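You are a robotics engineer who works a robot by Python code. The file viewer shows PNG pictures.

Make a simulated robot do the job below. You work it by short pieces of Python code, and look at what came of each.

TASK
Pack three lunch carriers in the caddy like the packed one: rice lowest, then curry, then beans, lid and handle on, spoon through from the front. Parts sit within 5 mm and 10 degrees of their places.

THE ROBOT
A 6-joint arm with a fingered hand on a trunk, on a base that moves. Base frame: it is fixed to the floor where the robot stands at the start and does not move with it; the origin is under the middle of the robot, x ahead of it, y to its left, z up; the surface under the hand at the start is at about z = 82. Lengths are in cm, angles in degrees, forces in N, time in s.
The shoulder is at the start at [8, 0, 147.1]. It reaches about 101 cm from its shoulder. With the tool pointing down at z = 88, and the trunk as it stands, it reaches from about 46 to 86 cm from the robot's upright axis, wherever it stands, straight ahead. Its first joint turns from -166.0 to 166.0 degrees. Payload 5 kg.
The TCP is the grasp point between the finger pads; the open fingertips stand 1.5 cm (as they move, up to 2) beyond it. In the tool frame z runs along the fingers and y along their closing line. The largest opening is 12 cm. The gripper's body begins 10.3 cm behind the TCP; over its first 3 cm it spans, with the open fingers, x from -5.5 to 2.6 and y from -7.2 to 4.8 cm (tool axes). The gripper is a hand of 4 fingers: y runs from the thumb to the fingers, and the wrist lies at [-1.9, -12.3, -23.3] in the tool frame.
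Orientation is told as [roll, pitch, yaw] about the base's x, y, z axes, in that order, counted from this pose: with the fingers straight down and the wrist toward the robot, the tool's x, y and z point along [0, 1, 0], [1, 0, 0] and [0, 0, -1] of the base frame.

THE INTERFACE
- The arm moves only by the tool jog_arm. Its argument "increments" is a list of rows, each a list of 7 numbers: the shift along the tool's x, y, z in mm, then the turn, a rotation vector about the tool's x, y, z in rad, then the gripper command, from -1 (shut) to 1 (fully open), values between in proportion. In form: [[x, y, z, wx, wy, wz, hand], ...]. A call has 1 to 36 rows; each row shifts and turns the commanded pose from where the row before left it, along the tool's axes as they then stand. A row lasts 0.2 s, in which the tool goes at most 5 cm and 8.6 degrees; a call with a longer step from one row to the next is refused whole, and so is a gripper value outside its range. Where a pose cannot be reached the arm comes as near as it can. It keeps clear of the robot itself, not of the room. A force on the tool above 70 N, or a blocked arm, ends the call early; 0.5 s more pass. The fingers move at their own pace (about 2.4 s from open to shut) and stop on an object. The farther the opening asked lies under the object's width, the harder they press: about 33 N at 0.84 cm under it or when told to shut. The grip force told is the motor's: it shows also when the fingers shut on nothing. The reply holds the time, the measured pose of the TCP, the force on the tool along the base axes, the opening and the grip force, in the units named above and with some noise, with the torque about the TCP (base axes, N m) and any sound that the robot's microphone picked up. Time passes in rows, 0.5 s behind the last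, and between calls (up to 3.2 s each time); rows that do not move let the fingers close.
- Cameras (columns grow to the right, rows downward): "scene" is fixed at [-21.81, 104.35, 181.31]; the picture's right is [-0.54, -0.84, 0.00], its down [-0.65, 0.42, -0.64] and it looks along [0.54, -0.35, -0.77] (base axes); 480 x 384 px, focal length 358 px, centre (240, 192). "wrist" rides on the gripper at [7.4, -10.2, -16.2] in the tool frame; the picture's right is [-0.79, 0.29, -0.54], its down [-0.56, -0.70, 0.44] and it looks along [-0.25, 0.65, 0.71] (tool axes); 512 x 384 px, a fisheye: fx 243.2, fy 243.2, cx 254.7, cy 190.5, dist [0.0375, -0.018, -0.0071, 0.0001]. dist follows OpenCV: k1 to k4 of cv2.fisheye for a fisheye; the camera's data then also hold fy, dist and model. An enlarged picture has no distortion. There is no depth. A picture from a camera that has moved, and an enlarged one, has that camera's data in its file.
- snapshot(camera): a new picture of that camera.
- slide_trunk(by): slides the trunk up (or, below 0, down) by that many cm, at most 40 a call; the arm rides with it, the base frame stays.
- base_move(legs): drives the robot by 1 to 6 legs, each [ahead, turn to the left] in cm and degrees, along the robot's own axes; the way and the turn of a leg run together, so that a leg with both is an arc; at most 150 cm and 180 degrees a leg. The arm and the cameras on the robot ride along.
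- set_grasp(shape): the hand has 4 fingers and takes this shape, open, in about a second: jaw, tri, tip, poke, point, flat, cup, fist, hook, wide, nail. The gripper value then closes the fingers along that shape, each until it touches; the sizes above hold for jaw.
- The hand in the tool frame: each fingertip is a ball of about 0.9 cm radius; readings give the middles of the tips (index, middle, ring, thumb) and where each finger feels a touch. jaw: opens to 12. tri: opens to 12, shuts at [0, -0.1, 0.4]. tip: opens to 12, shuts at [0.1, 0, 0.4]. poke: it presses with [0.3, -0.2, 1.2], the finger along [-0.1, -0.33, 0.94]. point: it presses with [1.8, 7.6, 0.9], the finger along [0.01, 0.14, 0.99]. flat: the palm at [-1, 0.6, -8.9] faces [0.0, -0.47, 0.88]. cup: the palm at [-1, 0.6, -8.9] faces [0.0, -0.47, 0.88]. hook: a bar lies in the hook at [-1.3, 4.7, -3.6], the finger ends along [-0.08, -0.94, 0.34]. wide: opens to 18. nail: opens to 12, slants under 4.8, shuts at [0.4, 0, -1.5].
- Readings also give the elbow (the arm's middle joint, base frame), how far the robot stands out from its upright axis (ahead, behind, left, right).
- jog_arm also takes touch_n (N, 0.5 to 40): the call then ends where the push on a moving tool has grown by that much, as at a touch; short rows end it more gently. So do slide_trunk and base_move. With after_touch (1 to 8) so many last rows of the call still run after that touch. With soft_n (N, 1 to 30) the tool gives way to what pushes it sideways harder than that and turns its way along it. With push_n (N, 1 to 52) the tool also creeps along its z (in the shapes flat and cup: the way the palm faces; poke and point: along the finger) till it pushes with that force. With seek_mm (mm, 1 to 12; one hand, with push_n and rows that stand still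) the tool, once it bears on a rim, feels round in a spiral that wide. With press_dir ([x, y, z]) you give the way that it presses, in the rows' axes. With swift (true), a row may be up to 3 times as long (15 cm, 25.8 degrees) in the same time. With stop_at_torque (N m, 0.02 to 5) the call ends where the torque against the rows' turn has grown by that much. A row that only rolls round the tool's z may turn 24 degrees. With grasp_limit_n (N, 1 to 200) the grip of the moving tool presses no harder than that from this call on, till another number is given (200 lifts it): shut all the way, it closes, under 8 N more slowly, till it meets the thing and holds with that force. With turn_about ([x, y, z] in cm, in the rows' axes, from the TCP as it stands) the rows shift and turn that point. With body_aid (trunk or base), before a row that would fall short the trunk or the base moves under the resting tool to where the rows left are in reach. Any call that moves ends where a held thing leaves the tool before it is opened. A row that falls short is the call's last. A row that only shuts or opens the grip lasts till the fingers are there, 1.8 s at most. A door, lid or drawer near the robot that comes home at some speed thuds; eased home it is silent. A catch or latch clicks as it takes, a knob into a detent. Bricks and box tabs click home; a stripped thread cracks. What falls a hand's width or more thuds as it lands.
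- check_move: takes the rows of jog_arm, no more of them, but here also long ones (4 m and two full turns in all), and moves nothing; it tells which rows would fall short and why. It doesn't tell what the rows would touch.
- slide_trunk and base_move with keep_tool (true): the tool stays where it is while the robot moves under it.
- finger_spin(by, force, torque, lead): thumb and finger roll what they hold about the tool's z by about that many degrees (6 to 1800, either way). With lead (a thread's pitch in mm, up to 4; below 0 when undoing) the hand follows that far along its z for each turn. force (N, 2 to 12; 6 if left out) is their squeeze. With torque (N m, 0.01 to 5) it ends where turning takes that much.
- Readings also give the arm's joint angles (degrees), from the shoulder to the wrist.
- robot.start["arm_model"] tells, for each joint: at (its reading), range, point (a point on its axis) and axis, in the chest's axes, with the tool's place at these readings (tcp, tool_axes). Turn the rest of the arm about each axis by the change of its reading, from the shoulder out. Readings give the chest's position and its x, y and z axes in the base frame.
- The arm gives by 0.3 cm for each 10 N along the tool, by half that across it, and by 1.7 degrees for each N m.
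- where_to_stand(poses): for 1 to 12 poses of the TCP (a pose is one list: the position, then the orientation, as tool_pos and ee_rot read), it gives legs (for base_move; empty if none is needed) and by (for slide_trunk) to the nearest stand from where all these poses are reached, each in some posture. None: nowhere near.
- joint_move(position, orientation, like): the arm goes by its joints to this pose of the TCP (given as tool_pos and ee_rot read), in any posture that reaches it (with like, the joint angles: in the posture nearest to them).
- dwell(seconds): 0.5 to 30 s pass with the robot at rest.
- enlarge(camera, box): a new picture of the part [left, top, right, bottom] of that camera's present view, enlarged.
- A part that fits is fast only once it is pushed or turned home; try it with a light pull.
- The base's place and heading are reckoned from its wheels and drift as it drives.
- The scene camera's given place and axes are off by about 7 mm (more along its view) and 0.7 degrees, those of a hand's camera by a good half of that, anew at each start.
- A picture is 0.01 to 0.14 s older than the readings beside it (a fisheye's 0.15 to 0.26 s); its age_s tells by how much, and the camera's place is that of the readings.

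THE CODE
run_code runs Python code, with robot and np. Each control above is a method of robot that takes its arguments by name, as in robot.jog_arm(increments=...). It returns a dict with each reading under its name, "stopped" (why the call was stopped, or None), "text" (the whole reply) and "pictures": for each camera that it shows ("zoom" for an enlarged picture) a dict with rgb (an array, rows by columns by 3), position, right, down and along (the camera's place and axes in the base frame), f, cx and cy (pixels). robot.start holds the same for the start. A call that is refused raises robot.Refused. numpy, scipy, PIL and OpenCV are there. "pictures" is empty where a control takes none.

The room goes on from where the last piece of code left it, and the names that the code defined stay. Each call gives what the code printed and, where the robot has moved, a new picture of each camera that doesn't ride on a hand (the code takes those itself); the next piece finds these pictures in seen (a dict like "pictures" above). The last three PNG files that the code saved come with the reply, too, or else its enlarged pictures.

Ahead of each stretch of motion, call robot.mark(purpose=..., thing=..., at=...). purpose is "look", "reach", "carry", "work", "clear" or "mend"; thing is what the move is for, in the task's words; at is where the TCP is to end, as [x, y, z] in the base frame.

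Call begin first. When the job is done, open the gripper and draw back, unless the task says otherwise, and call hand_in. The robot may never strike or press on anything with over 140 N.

Request:
begin()

```text
The code runs in /workdir/runs/start0.
time: 0.0
tool_pos: [70.92, 8.56, 111.85]
ee_rot: [0.0, 0.0, 0.0]
ft_force: [-0.4, 0.8, -0.4]
moment: [0.0, -0.01, 0.02]
gripper_width: 11.97
gripper_force: 0.0
shape: jaw
fingertips: [[0.87, 6.82, 0.42], [-1.4, 6.9, 0.5], [-3.58, 6.86, 0.02], [0.07, -6.9, 0.24]]
joint angles: [-7.5, 30.8, 0.0, 103.8, -4.5, -97.9, 5.3]
elbow: [31.93, 3.08, 114.13]
trunk travel left (down, up): [-75.0, 9.0]
robot x, y, heading: [-0.02, 0.08, 0.2]
stands out: [80.1, 29.6, 33.8, 33.8]
chest position: [0.08, -0.0, 147.09]
chest axes: [[1.0, 0.0, -0.0001], [0.0, 1.0, 0.0], [0.0001, 0.0, 1.0]]
at 0 s; pictures: scene
```

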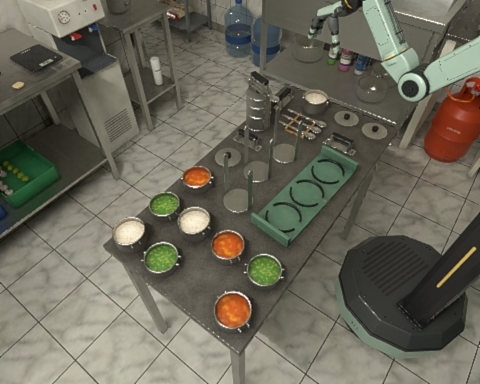

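```python
from PIL import Image
import json
print({k:(v if k not in('pictures','text') else None) for k,v in robot.start.items()})
def save(p,name,scale=1):
    im=Image.fromarray(np.asarray(p['rgb']).astype('uint8'))
    if scale!=1: im=im.resize((int(im.width*scale),int(im.height*scale)),Image.LANCZOS)
    im.save(name)
def meta(p): return {k:v for k,v in p.items() if k!='rgb'}
print(meta(robot.start['pictures']['scene']))
r=robot.enlarge(camera='scene',box=[200,60,400,220]); z1=r['pictures']['zoom']; print(meta(z1), z1['rgb'].shape); save(z1,'z1.png',2)
r=robot.enlarge(camera='scene',box=[100,150,310,340]); z2=r['pictures']['zoom']; save(z2,'z2.png',2)
r=robot.snapshot(camera='wrist'); w0=r['pictures']['wrist']; print(meta(w0)); save(w0,'w0.png',2)
```

```text
{'stopped': None, 'text': None, 'time': 0.0, 'tool_pos': [70.92, 8.56, 111.85], 'ee_rot': [0.0, 0.0, 0.0], 'ft_force': [-0.4, 0.8, -0.4], 'moment': [0.0, -0.01, 0.02], 'gripper_width': 11.97, 'gripper_force': 0.0, 'shape': 'jaw', 'fingertips': [[0.87, 6.82, 0.42], [-1.4, 6.9, 0.5], [-3.58, 6.86, 0.02], [0.07, -6.9, 0.24]], 'joint angles': [-7.5, 30.8, 0.0, 103.8, -4.5, -97.9, 5.3], 'elbow': [31.93, 3.08, 114.13], 'trunk travel left (down, up)': [-75.0, 9.0], 'robot x, y, heading': [-0.02, 0.08, 0.2], 'stands out': [80.1, 29.6, 33.8, 33.8], 'chest position': [0.08, -0.0, 147.09], 'chest axes': [[1.0, 0.0, -0.0001], [0.0, 1.0, 0.0], [0.0001, 0.0, 1.0]], 'pictures': None, 'arm_model': {'at': [-7.45, 30.82, 0.0, 103.84, -4.51, -97.86, 5.34], 'range': [[-164.0, 164.0], [-66.0, 124.0], [0.0, 0.0], [2.0, 147.0], [-164.0, 164.0], [-115.0, 115.0], [-172.0, 172.0]], 'point': [[7.98, 0.0, 10.51], [7.99, 0.0, 0.01], [14.19, 0.81, -10.48], [31.96, 3.13, -32.97], [42.33, 4.49, -28.08], [58.63, 6.62, -11.83], [62.85, 6.62, -17.42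]], 'axis': [[0.0001, 0.0, -1.0], [0.1297, -0.9916, 0.0], [0.0, 0.0, 0.0], [0.1297, -0.9916, 0.0], [0.7053, 0.0922, 0.7029], [0.0745, -0.9957, 0.0559], [0.6019, 0.0002, -0.7986]], 'slides': [False, False, False, False, False, False, False], 'tcp': [70.93, 8.57, -35.13], 'tool_axes': [[-0.0001, 1.0, 0.0002], [1.0, 0.0001, 0.0001], [0.0001, 0.0002, -1.0]]}}
{'position': array([-21.81, 104.35, 181.31]), 'right': array([-0.5433, -0.8396,  0.    ]), 'down': array([-0.6464,  0.4183, -0.6381]), 'along': array([ 0.5357, -0.3467, -0.77  ]), 'f': 358.2, 'cx': 240.0, 'cy': 192.0, 'age_s': 0.086}
{'position': array([-21.81, 104.35, 181.31]), 'right': array([-0.5433, -0.8396,  0.    ]), 'down': array([-0.6464,  0.4183, -0.6381]), 'along': array([ 0.5357, -0.3467, -0.77  ]), 'f': 859.6, 'cx': 96.0, 'cy': 316.8, 'age_s': 0.086} (384, 480, 3)
{'position': array([ 60.76,  16.06, 128.12]), 'right': array([ 0.2883, -0.7892,  0.5422]), 'down': array([-0.6995, -0.5602, -0.4436]), 'along': array([ 0.6539, -0.2515, -0.7135]), 'f': 243.2, 'cx': 254.7, 'cy': 190.5, 'fy': 243.2, 'dist': array([ 0.0375, -0.018 , -0.0071,  0.0001]), 'model': 'fisheye', 'age_s': 0.167}
at 0 s; pictures: z1.png, z2.png, w0.png
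```

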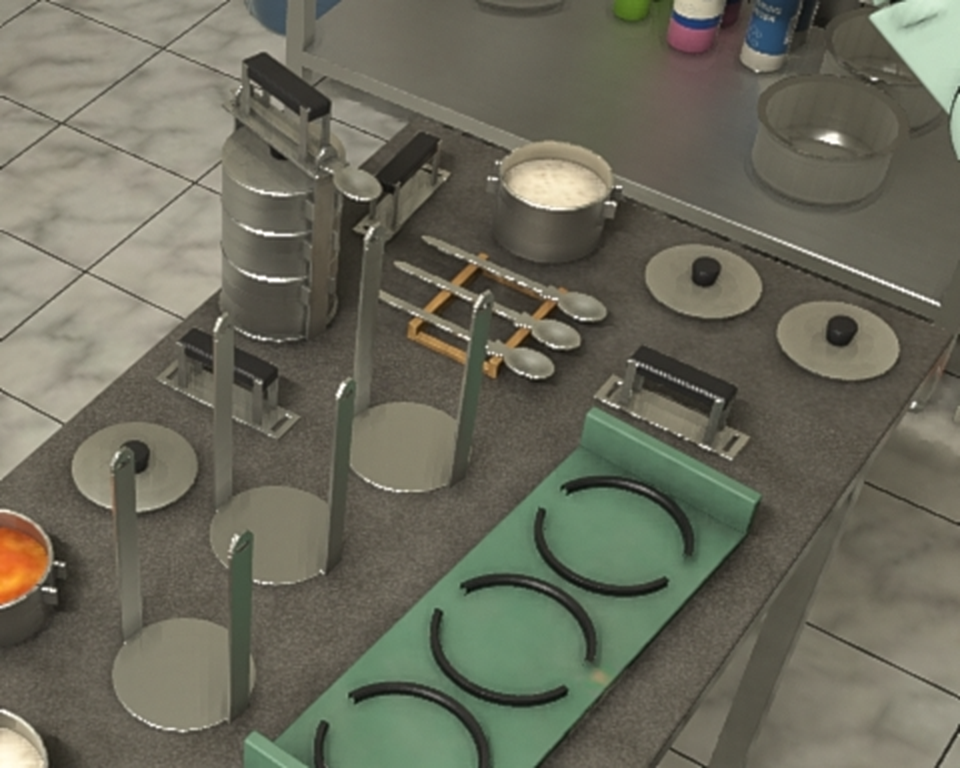

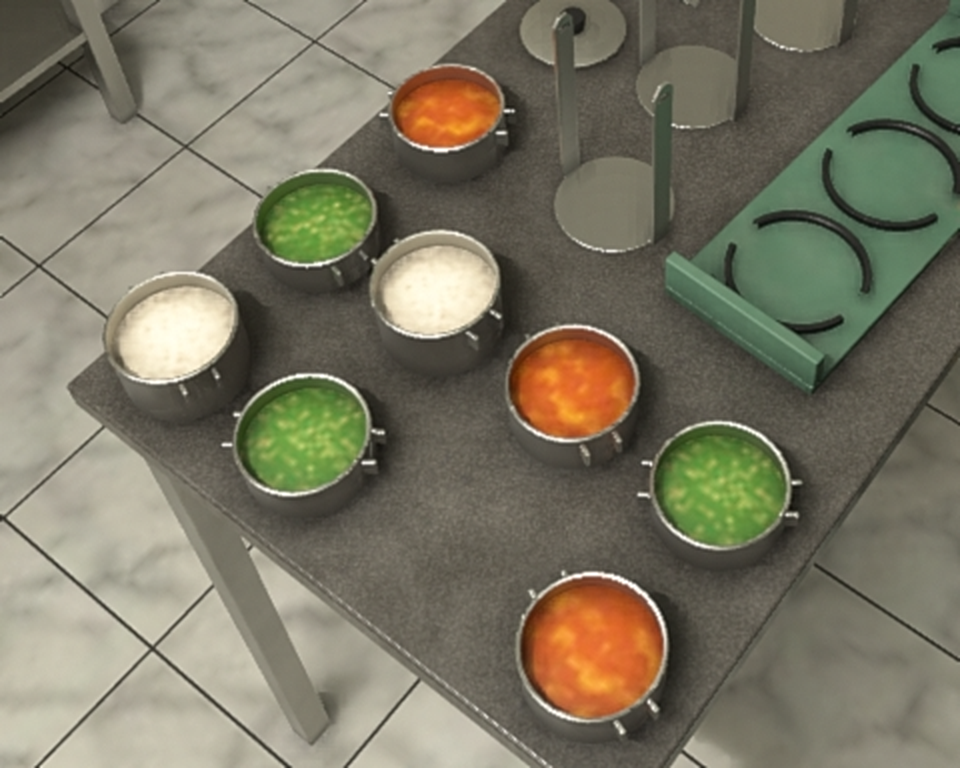

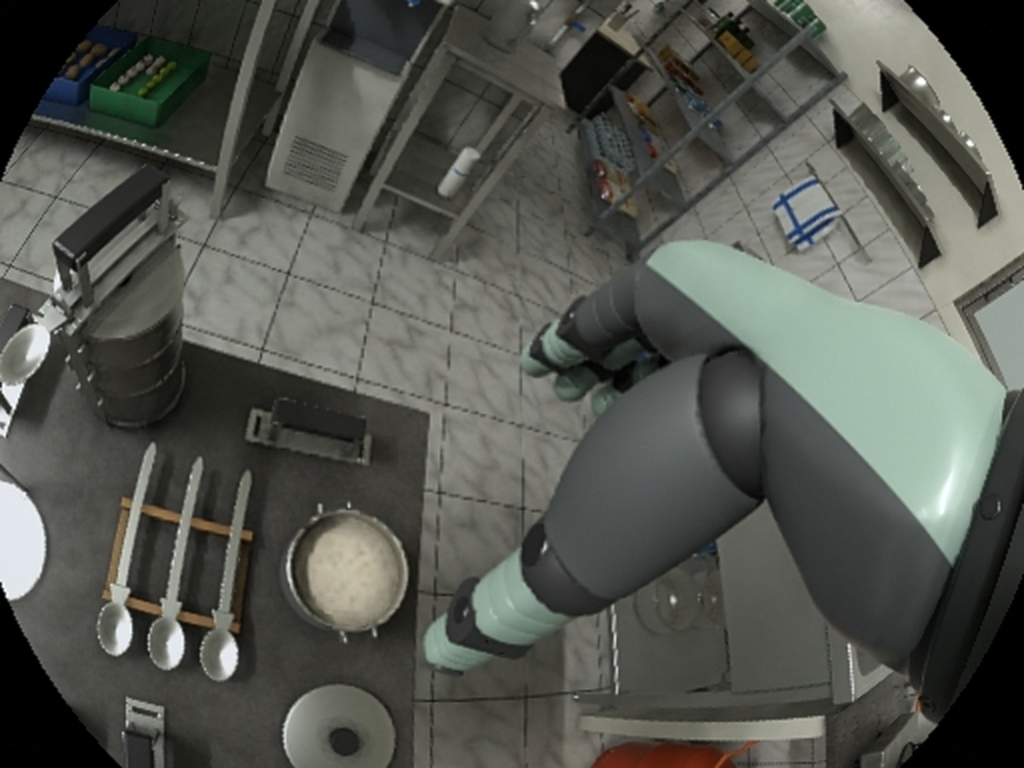

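```python
def zoom(cam,box,name,scale=2):
    r=robot.enlarge(camera=cam,box=box); z=r['pictures']['zoom']; save(z,name,scale); return z
za=zoom('scene',[225,65,305,135],'za.png')
zb=zoom('wrist',[0,70,130,230],'zb.png')
zc=zoom('wrist',[30,180,230,350],'zc.png')
print(meta(za),meta(zb),meta(zc))
```

```text
{'position': array([-21.81, 104.35, 181.31]), 'right': array([-0.5433, -0.8396,  0.    ]), 'down': array([-0.6464,  0.4183, -0.6381]), 'along': array([ 0.5357, -0.3467, -0.77  ]), 'f': 1964.8, 'cx': 102.9, 'cy': 696.7, 'age_s': 0.086} {'position': array([ 60.76,  16.06, 128.12]), 'right': array([ 0.2883, -0.7892,  0.5422]), 'down': array([-0.6995, -0.5602, -0.4436]), 'along': array([ 0.6539, -0.2515, -0.7135]), 'f': 212.3, 'cx': 455.2, 'cy': 455.2, 'age_s': 0.167} {'position': array([ 60.76,  16.06, 128.12]), 'right': array([ 0.2883, -0.7892,  0.5422]), 'down': array([-0.6995, -0.5602, -0.4436]), 'along': array([ 0.6539, -0.2515, -0.7135]), 'f': 232.2, 'cx': 497.9, 'cy': 13.8, 'age_s': 0.167}
at 0 s; pictures: za.png, zb.png, zc.png
```

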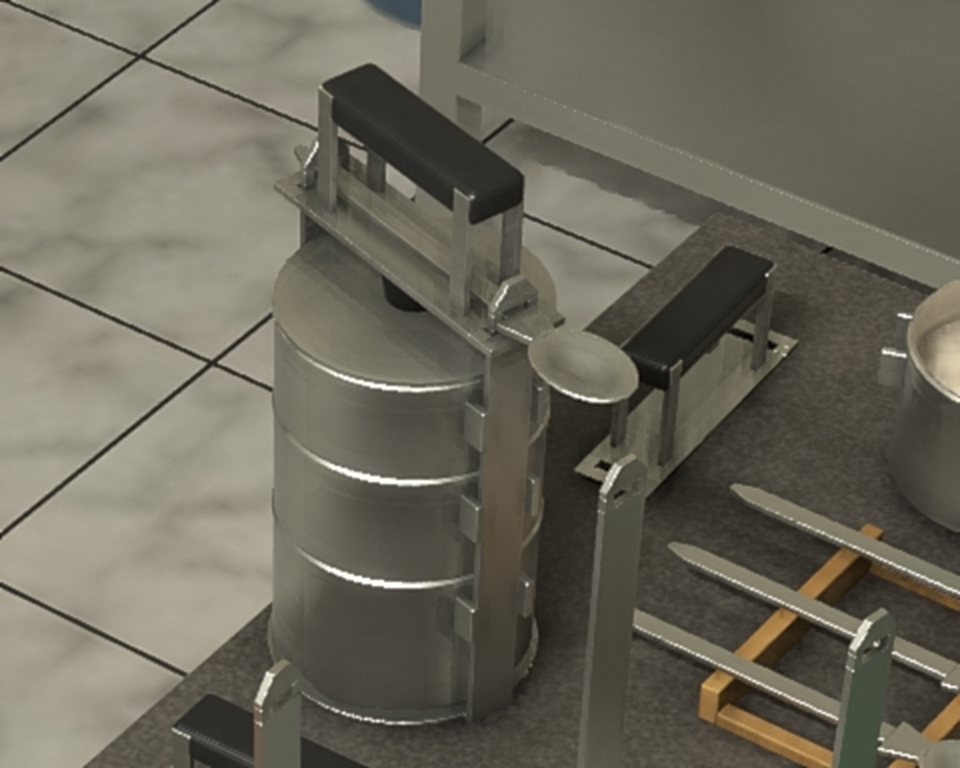

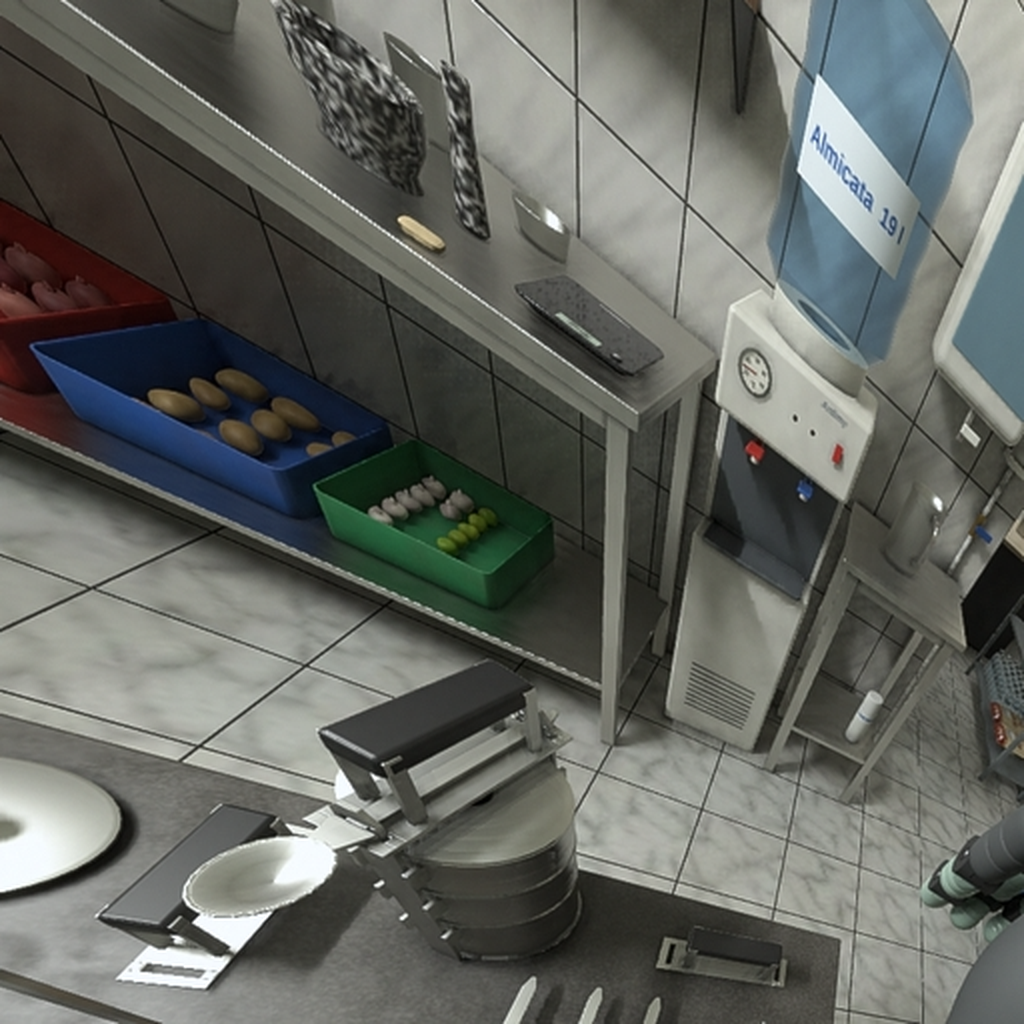

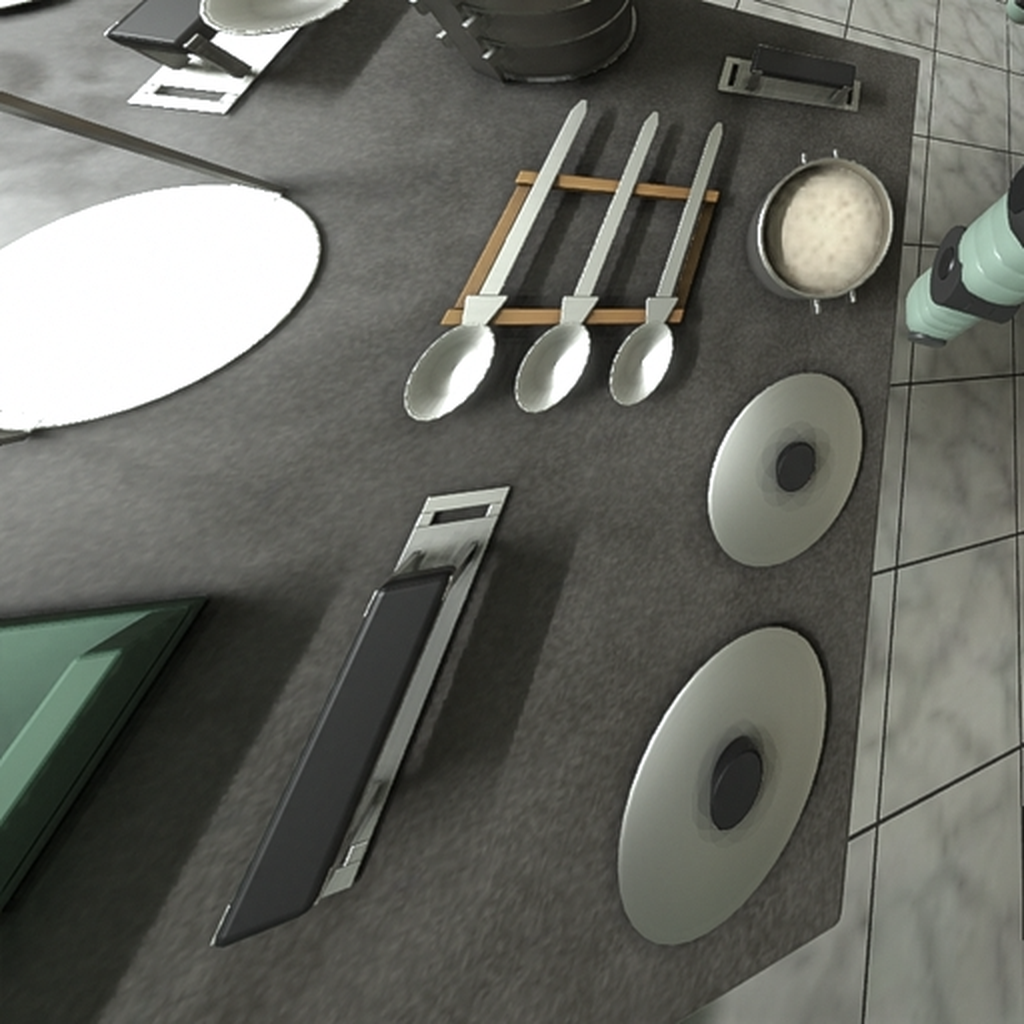

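```python
import cv2
def ray(p,u,v):
    u=np.atleast_1d(np.asarray(u,float));v=np.atleast_1d(np.asarray(v,float))
    if p.get('model')=='fisheye':
        K=np.array([[p['f'],0,p['cx']],[0,p['fy'],p['cy']],[0,0,1]])
        xd=(u-p['cx'])/p['f'];yd=(v-p['cy'])/p['fy'];rd=np.hypot(xd,yd)+1e-12
        th=rd.copy();k=p['dist']
        for _ in range(12):
            f=th*(1+k[0]*th**2+k[1]*th**4+k[2]*th**6+k[3]*th**8)-rd
            df=1+3*k[0]*th**2+5*k[1]*th**4+7*k[2]*th**6+9*k[3]*th**8
            th-=f/df
        c=np.stack([np.sin(th)*xd/rd,np.sin(th)*yd/rd,np.cos(th)],-1)
    else:
        c=np.stack([(u-p['cx'])/p['f'],(v-p['cy'])/p['f'],np.ones_like(u)],-1)
    d=c@np.array([p['right'],p['down'],p['along']])
    d/=np.linalg.norm(d,axis=-1,keepdims=True)
    return d
def onz(p,u,v,z):
    d=ray(p,u,v);o=np.asarray(p['position']);t=(z-o[2])/d[:,2]
    return np.squeeze(o+d*t[:,None])
def proj(p,X):
    X=np.atleast_2d(np.asarray(X,float))-p['position']
    c=X@np.array([p['right'],p['down'],p['along']]).T
    if p.get('model')=='fisheye':
        r=np.hypot(c[:,0],c[:,1])+1e-12;th=np.arctan2(r,c[:,2]);k=p['dist']
        td=th*(1+k[0]*th**2+k[1]*th**4+k[2]*th**6+k[3]*th**8)
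        return np.stack([p['cx']+p['f']*td*c[:,0]/r,p['cy']+p['fy']*td*c[:,1]/r],-1)
    return np.stack([p['cx']+p['f']*c[:,0]/c[:,2],p['cy']+p['f']*c[:,1]/c[:,2]],-1)
def tri(obs):
    A=np.zeros((3,3));b=np.zeros(3)
    for p,u,v in obs:
        d=ray(p,u,v)[0];M=np.eye(3)-np.outer(d,d);A+=M;b+=M@p['position']
    X=np.linalg.solve(A,b)
    res=[np.linalg.norm(np.cross(X-p['position'],ray(p,u,v)[0])) for p,u,v in obs]
    return X,res
np.set_printoptions(precision=2,suppress=True,linewidth=150)
zd=zoom('wrist',[0,130,60,200],'zd.png')
ze=zoom('wrist',[110,180,200,250],'ze.png')
zf=zoom('wrist',[130,240,215,330],'zf.png')
for z in (zd,ze,zf): print(z['f'],z['cx'],z['cy'],z['along'],z['rgb'].shape)
```

```text
677.3 1194.6 376.3 [ 0.65 -0.25 -0.71] (512, 512, 3)
1126.8 769.0 124.8 [ 0.65 -0.25 -0.71] (512, 512, 3)
1026.1 665.4 -213.2 [ 0.65 -0.25 -0.71] (512, 512, 3)
at 0 s; pictures: zd.png, ze.png, zf.png
```

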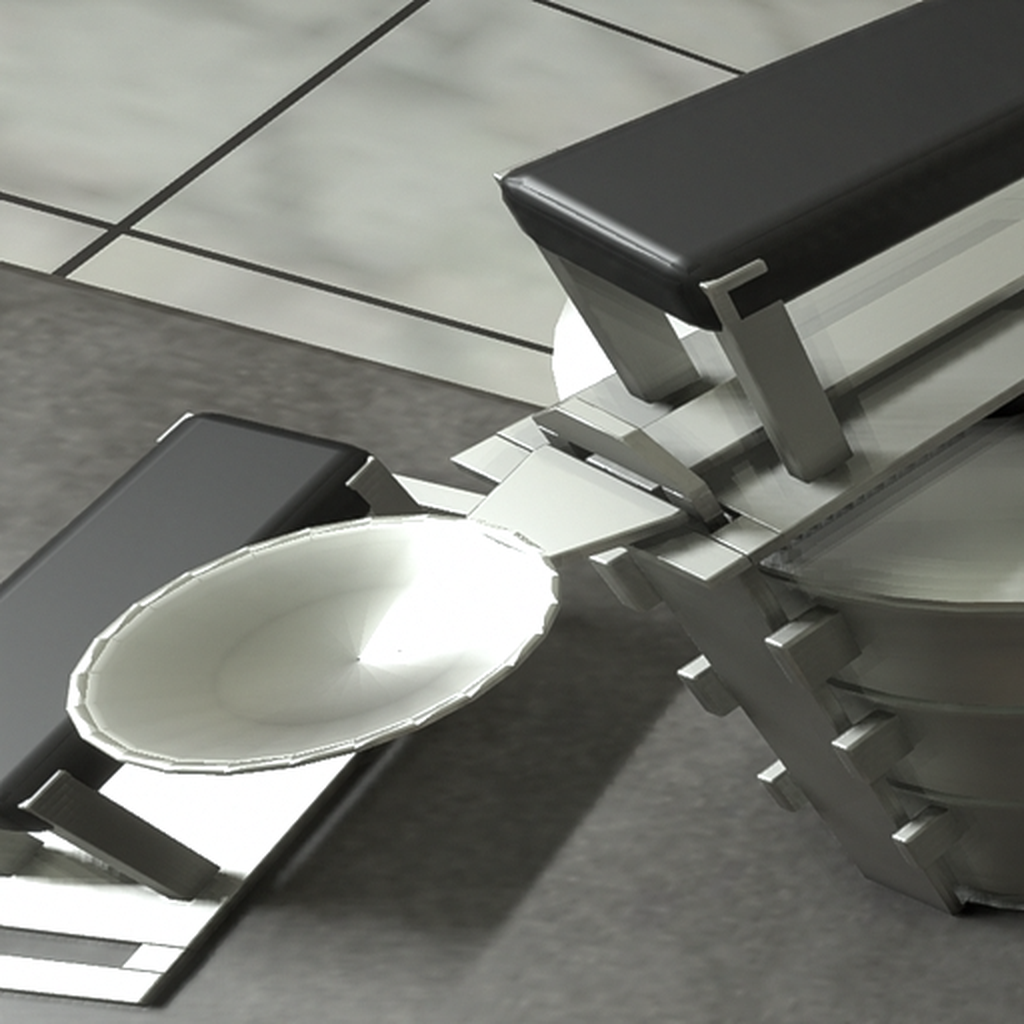

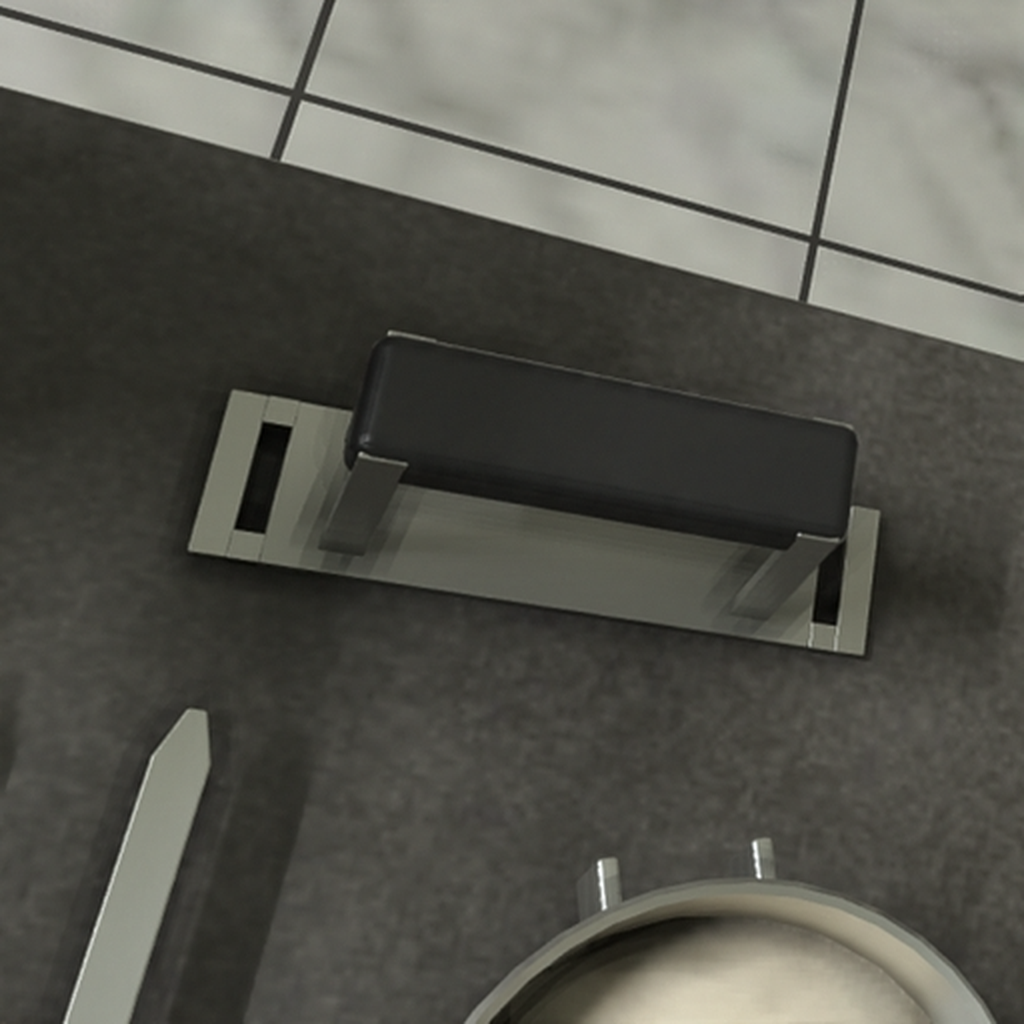

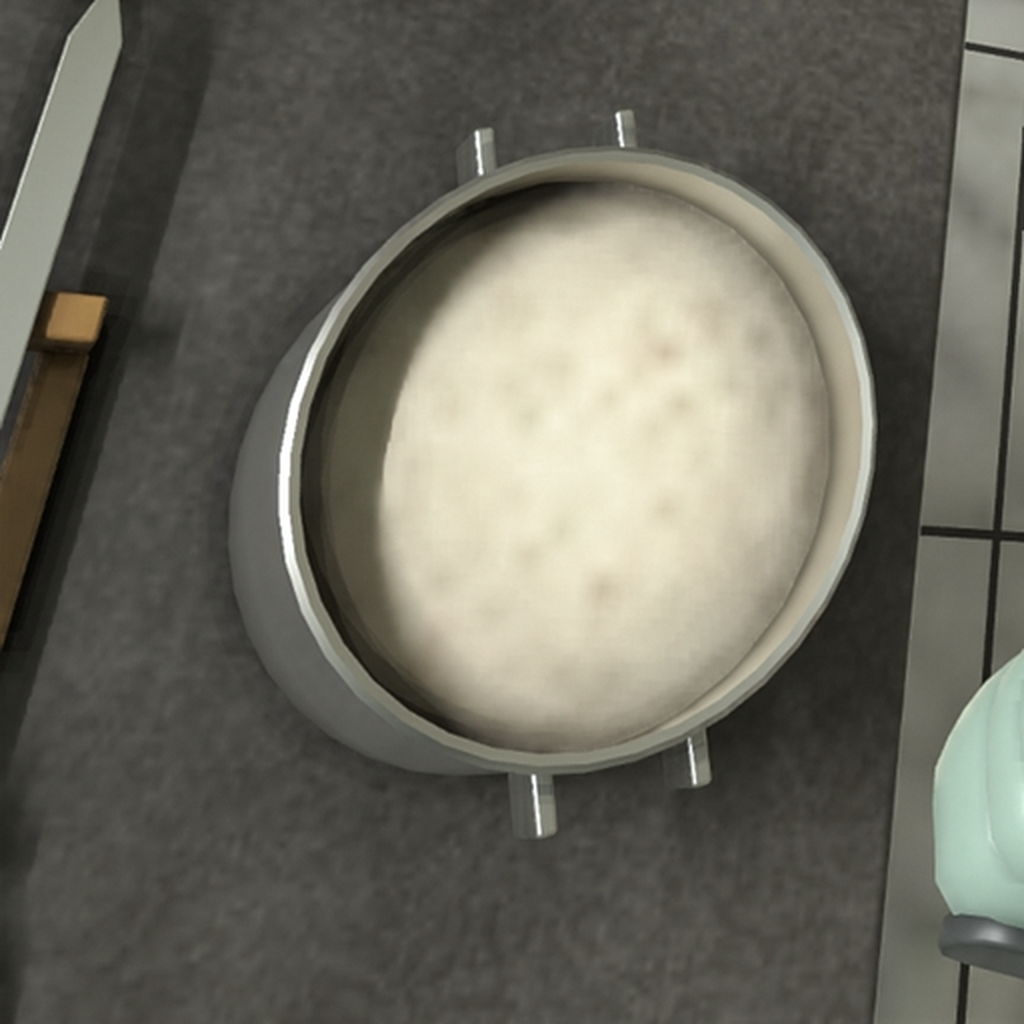

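```python
from PIL import ImageDraw
def snap(cam): return robot.snapshot(camera=cam)['pictures'][cam]
def enl(cam,box): return robot.enlarge(camera=cam,box=[float(b) for b in box])['pictures']['zoom']
def rect(ps,x0,x1,y0,y1,z,s=10,grid=5,name=None):
    # top view: image up = +x, image left = +y
    if isinstance(ps,dict): ps=[ps]
    xs=x1-(np.arange(int((x1-x0)*s))+.5)/s; ys=y1-(np.arange(int((y1-y0)*s))+.5)/s
    X,Y=np.meshgrid(xs,ys,indexing='ij');P=np.stack([X.ravel(),Y.ravel(),np.full(X.size,z)],-1)
    out=np.zeros(X.shape+(3,),np.uint8)
    for p in ps:
        uv=proj(p,P).astype(np.float32).reshape(X.shape+(2,))
        h,w=p['rgb'].shape[:2]
        im=cv2.remap(np.asarray(p['rgb']).astype(np.uint8),uv[...,0]-.5,uv[...,1]-.5,cv2.INTER_CUBIC,borderMode=cv2.BORDER_REPLICATE)
        ok=(uv[...,0]>0)&(uv[...,0]<w)&(uv[...,1]>0)&(uv[...,1]<h)&(((P-p['position'])@p['along']).reshape(X.shape)>0)
        out[ok]=im[ok]
    im=Image.fromarray(out);d=ImageDraw.Draw(im)
    if grid:
        for x in np.arange(np.ceil(x0/grid)*grid,x1,grid):
            d.text((1,(x1-x)*s-5),'%g'%x,fill=(255,255,0))
            for y in np.arange(np.ceil(y0/grid)*grid,y1,grid):
                u,v=(y1-y)*s,(x1-x)*s; d.line([u-3,v,u+3,v],fill=(0,255,255)); d.line([u,v-3,u,v+3],fill=(0,255,255))
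        for y in np.arange(np.ceil(y0/grid)*grid,y1,grid): d.text(((y1-y)*s-5,1),'%g'%y,fill=(255,255,0))
    if name: im.save(name)
    return im
S0=snap('scene')
tiles=[]
for v in range(64,384,64):
    for u in range(90,410,80):
        tiles.append(enl('scene',[u,v,u+80,v+64]))
T0=tiles
rect(T0,25,105,-10,115,82,s=11,name='top.png')
wt=[]
for v in range(64,384,64):
    for u in range(0,256,64):
        try: wt.append(enl('wrist',[u,v,u+64,v+64]))
        except Exception as e: print(u,v,e)
W0=wt
rect([w0]+W0,35,95,-10,55,82,s=16,name='topw.png')
```

```text
at 0 s; pictures: top.png, topw.png
```

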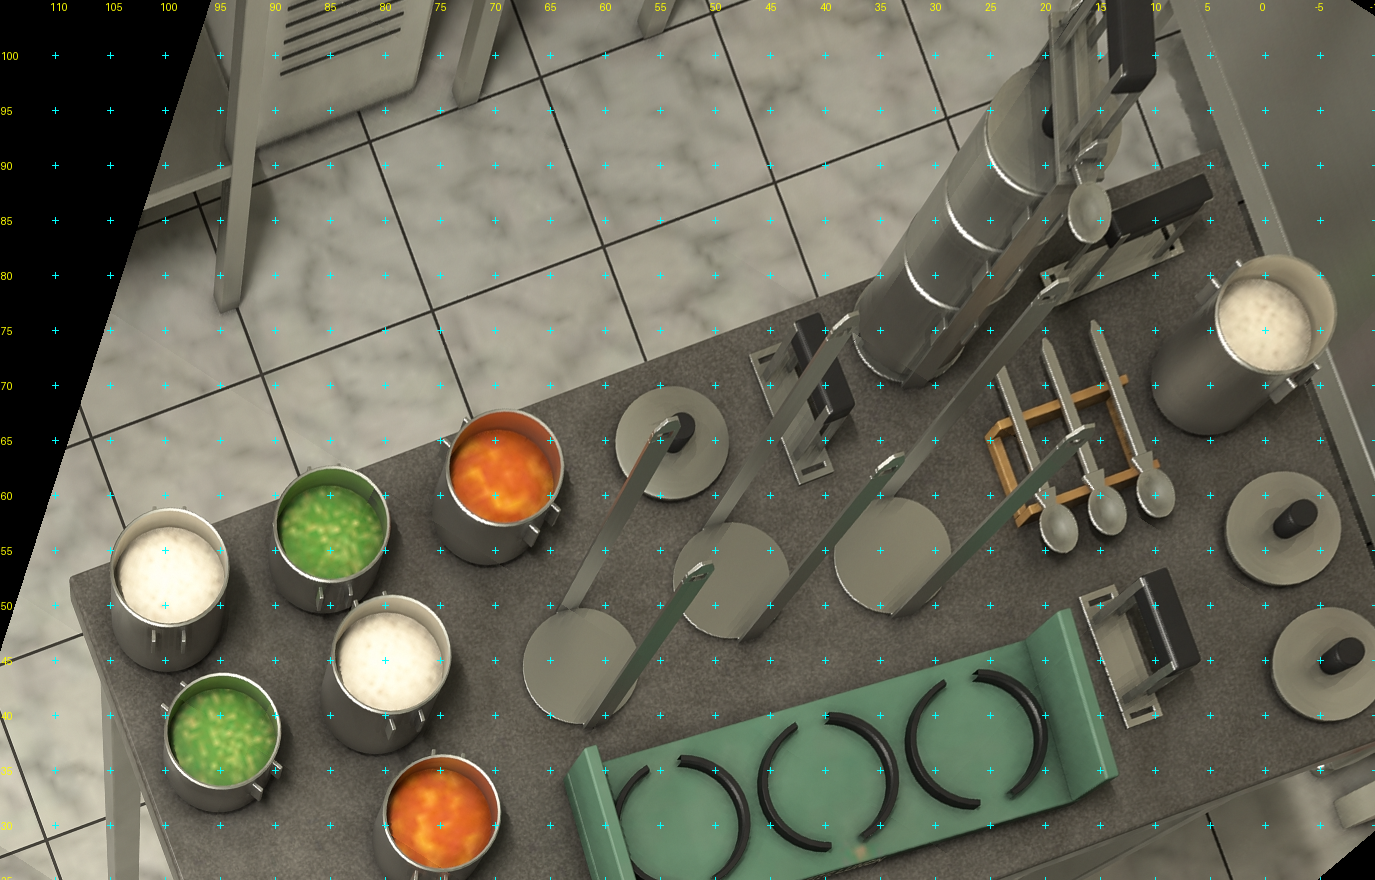

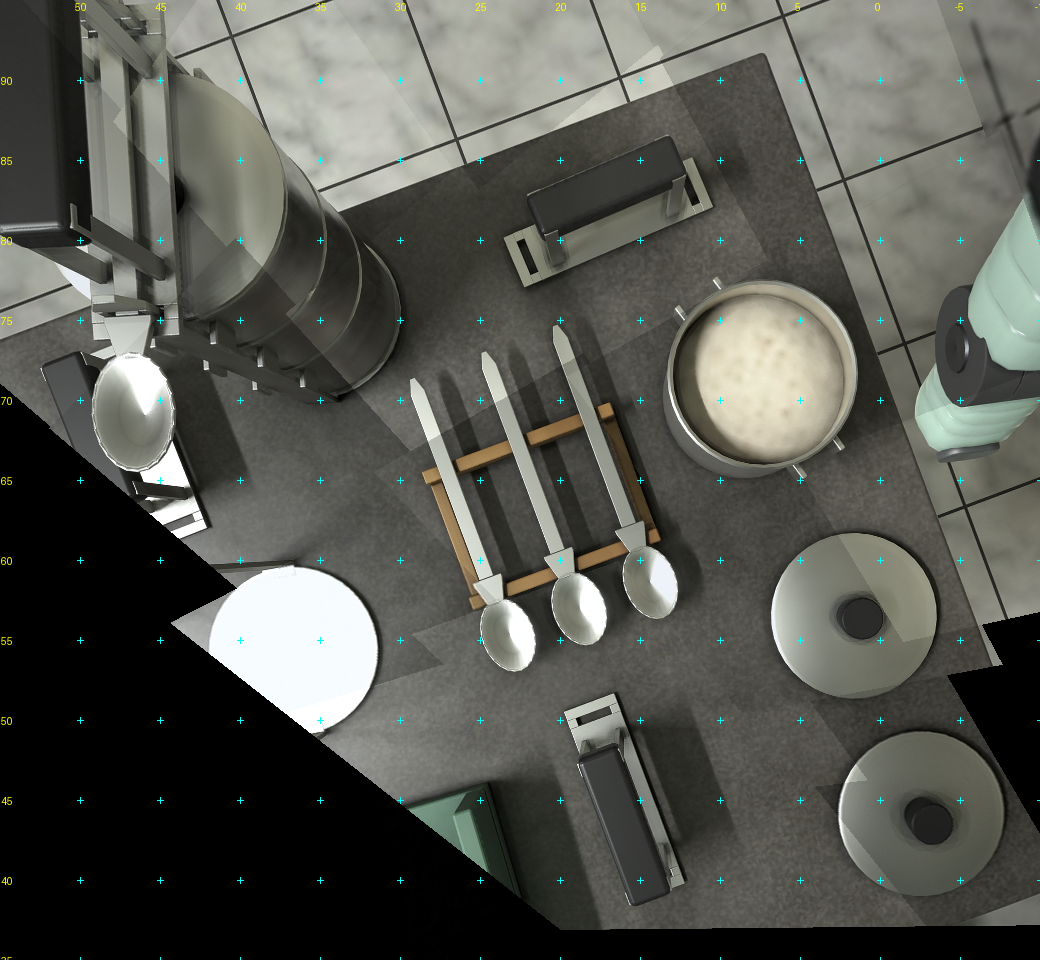

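```python
rect(T0,-5,70,20,115,82,s=12,name='top2.png')
zg=zoom('scene',[290,0,480,152],'zg.png')
zh=zoom('scene',[280,150,480,384],'zh.png')
```

```text
at 0 s; pictures: top2.png, zg.png, zh.png
```

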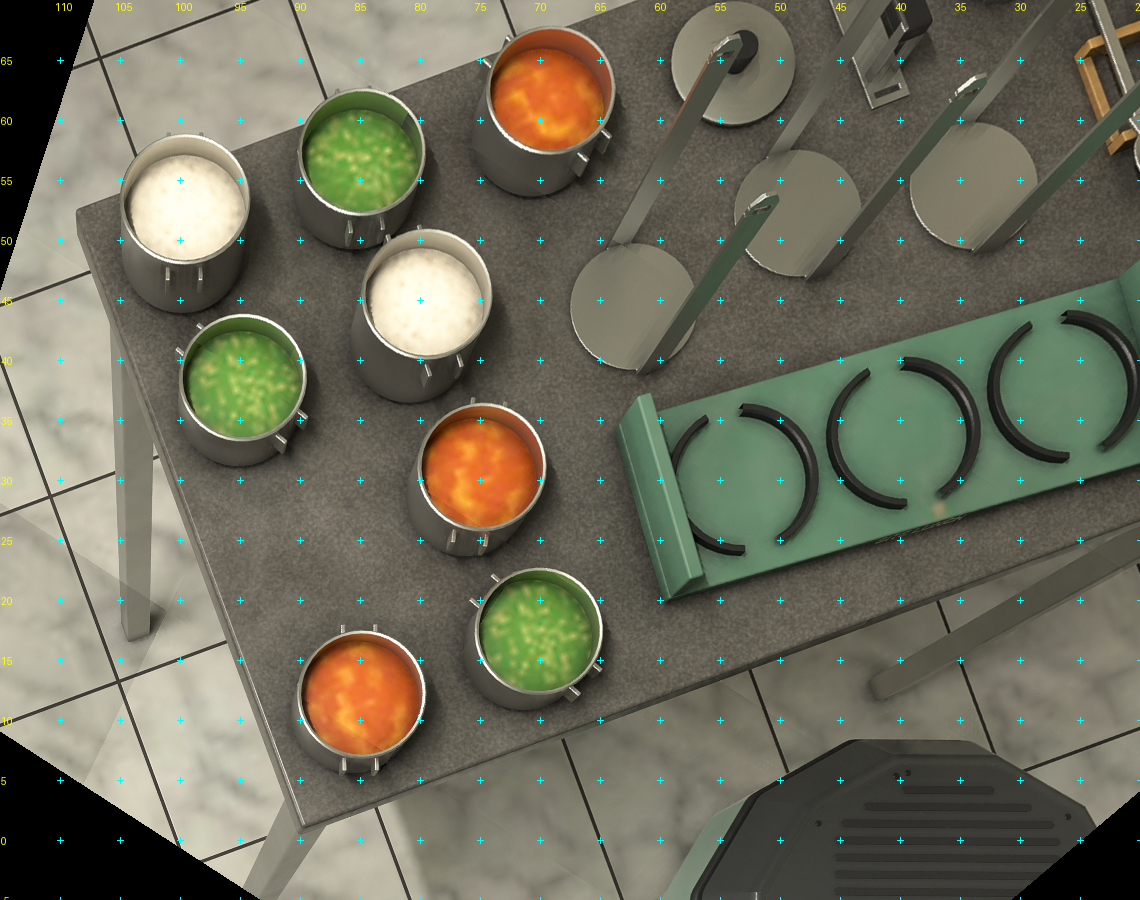

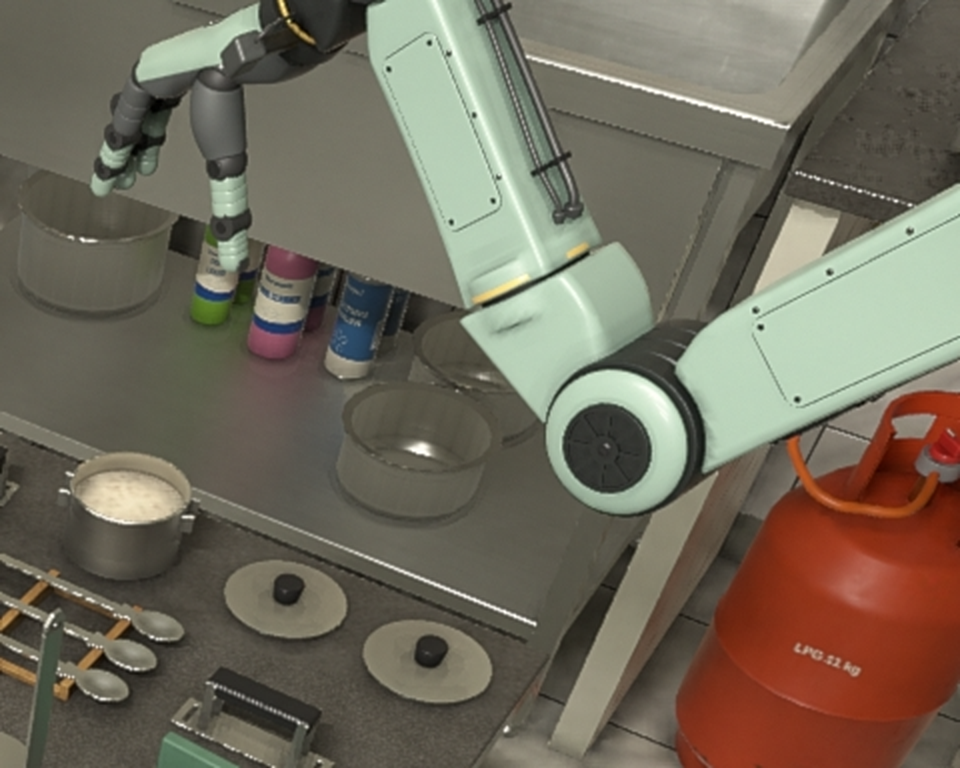

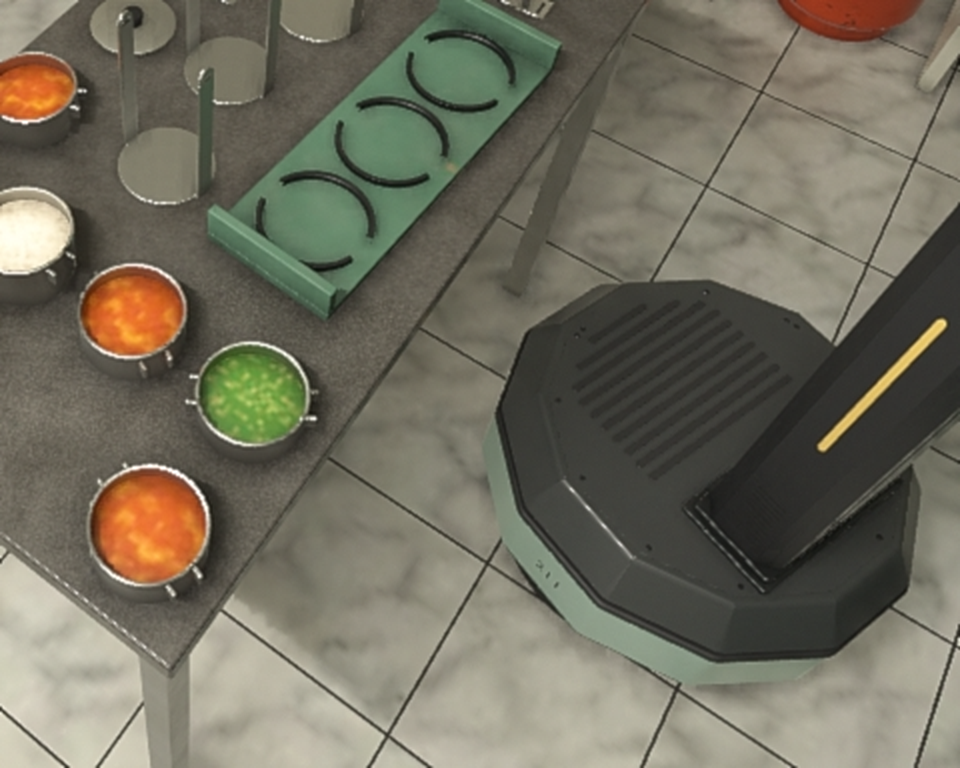

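```python
rect(T0,36,94,-12,40,82,s=20,name='a.png',grid=0)
rect([w0]+W0,36,94,-12,40,82,s=20,name='b.png',grid=0)
rect(T0,-40,200,-80,160,0,s=4,name='c.png',grid=20)
```

```text
at 0 s; pictures: a.png, b.png, c.png
```

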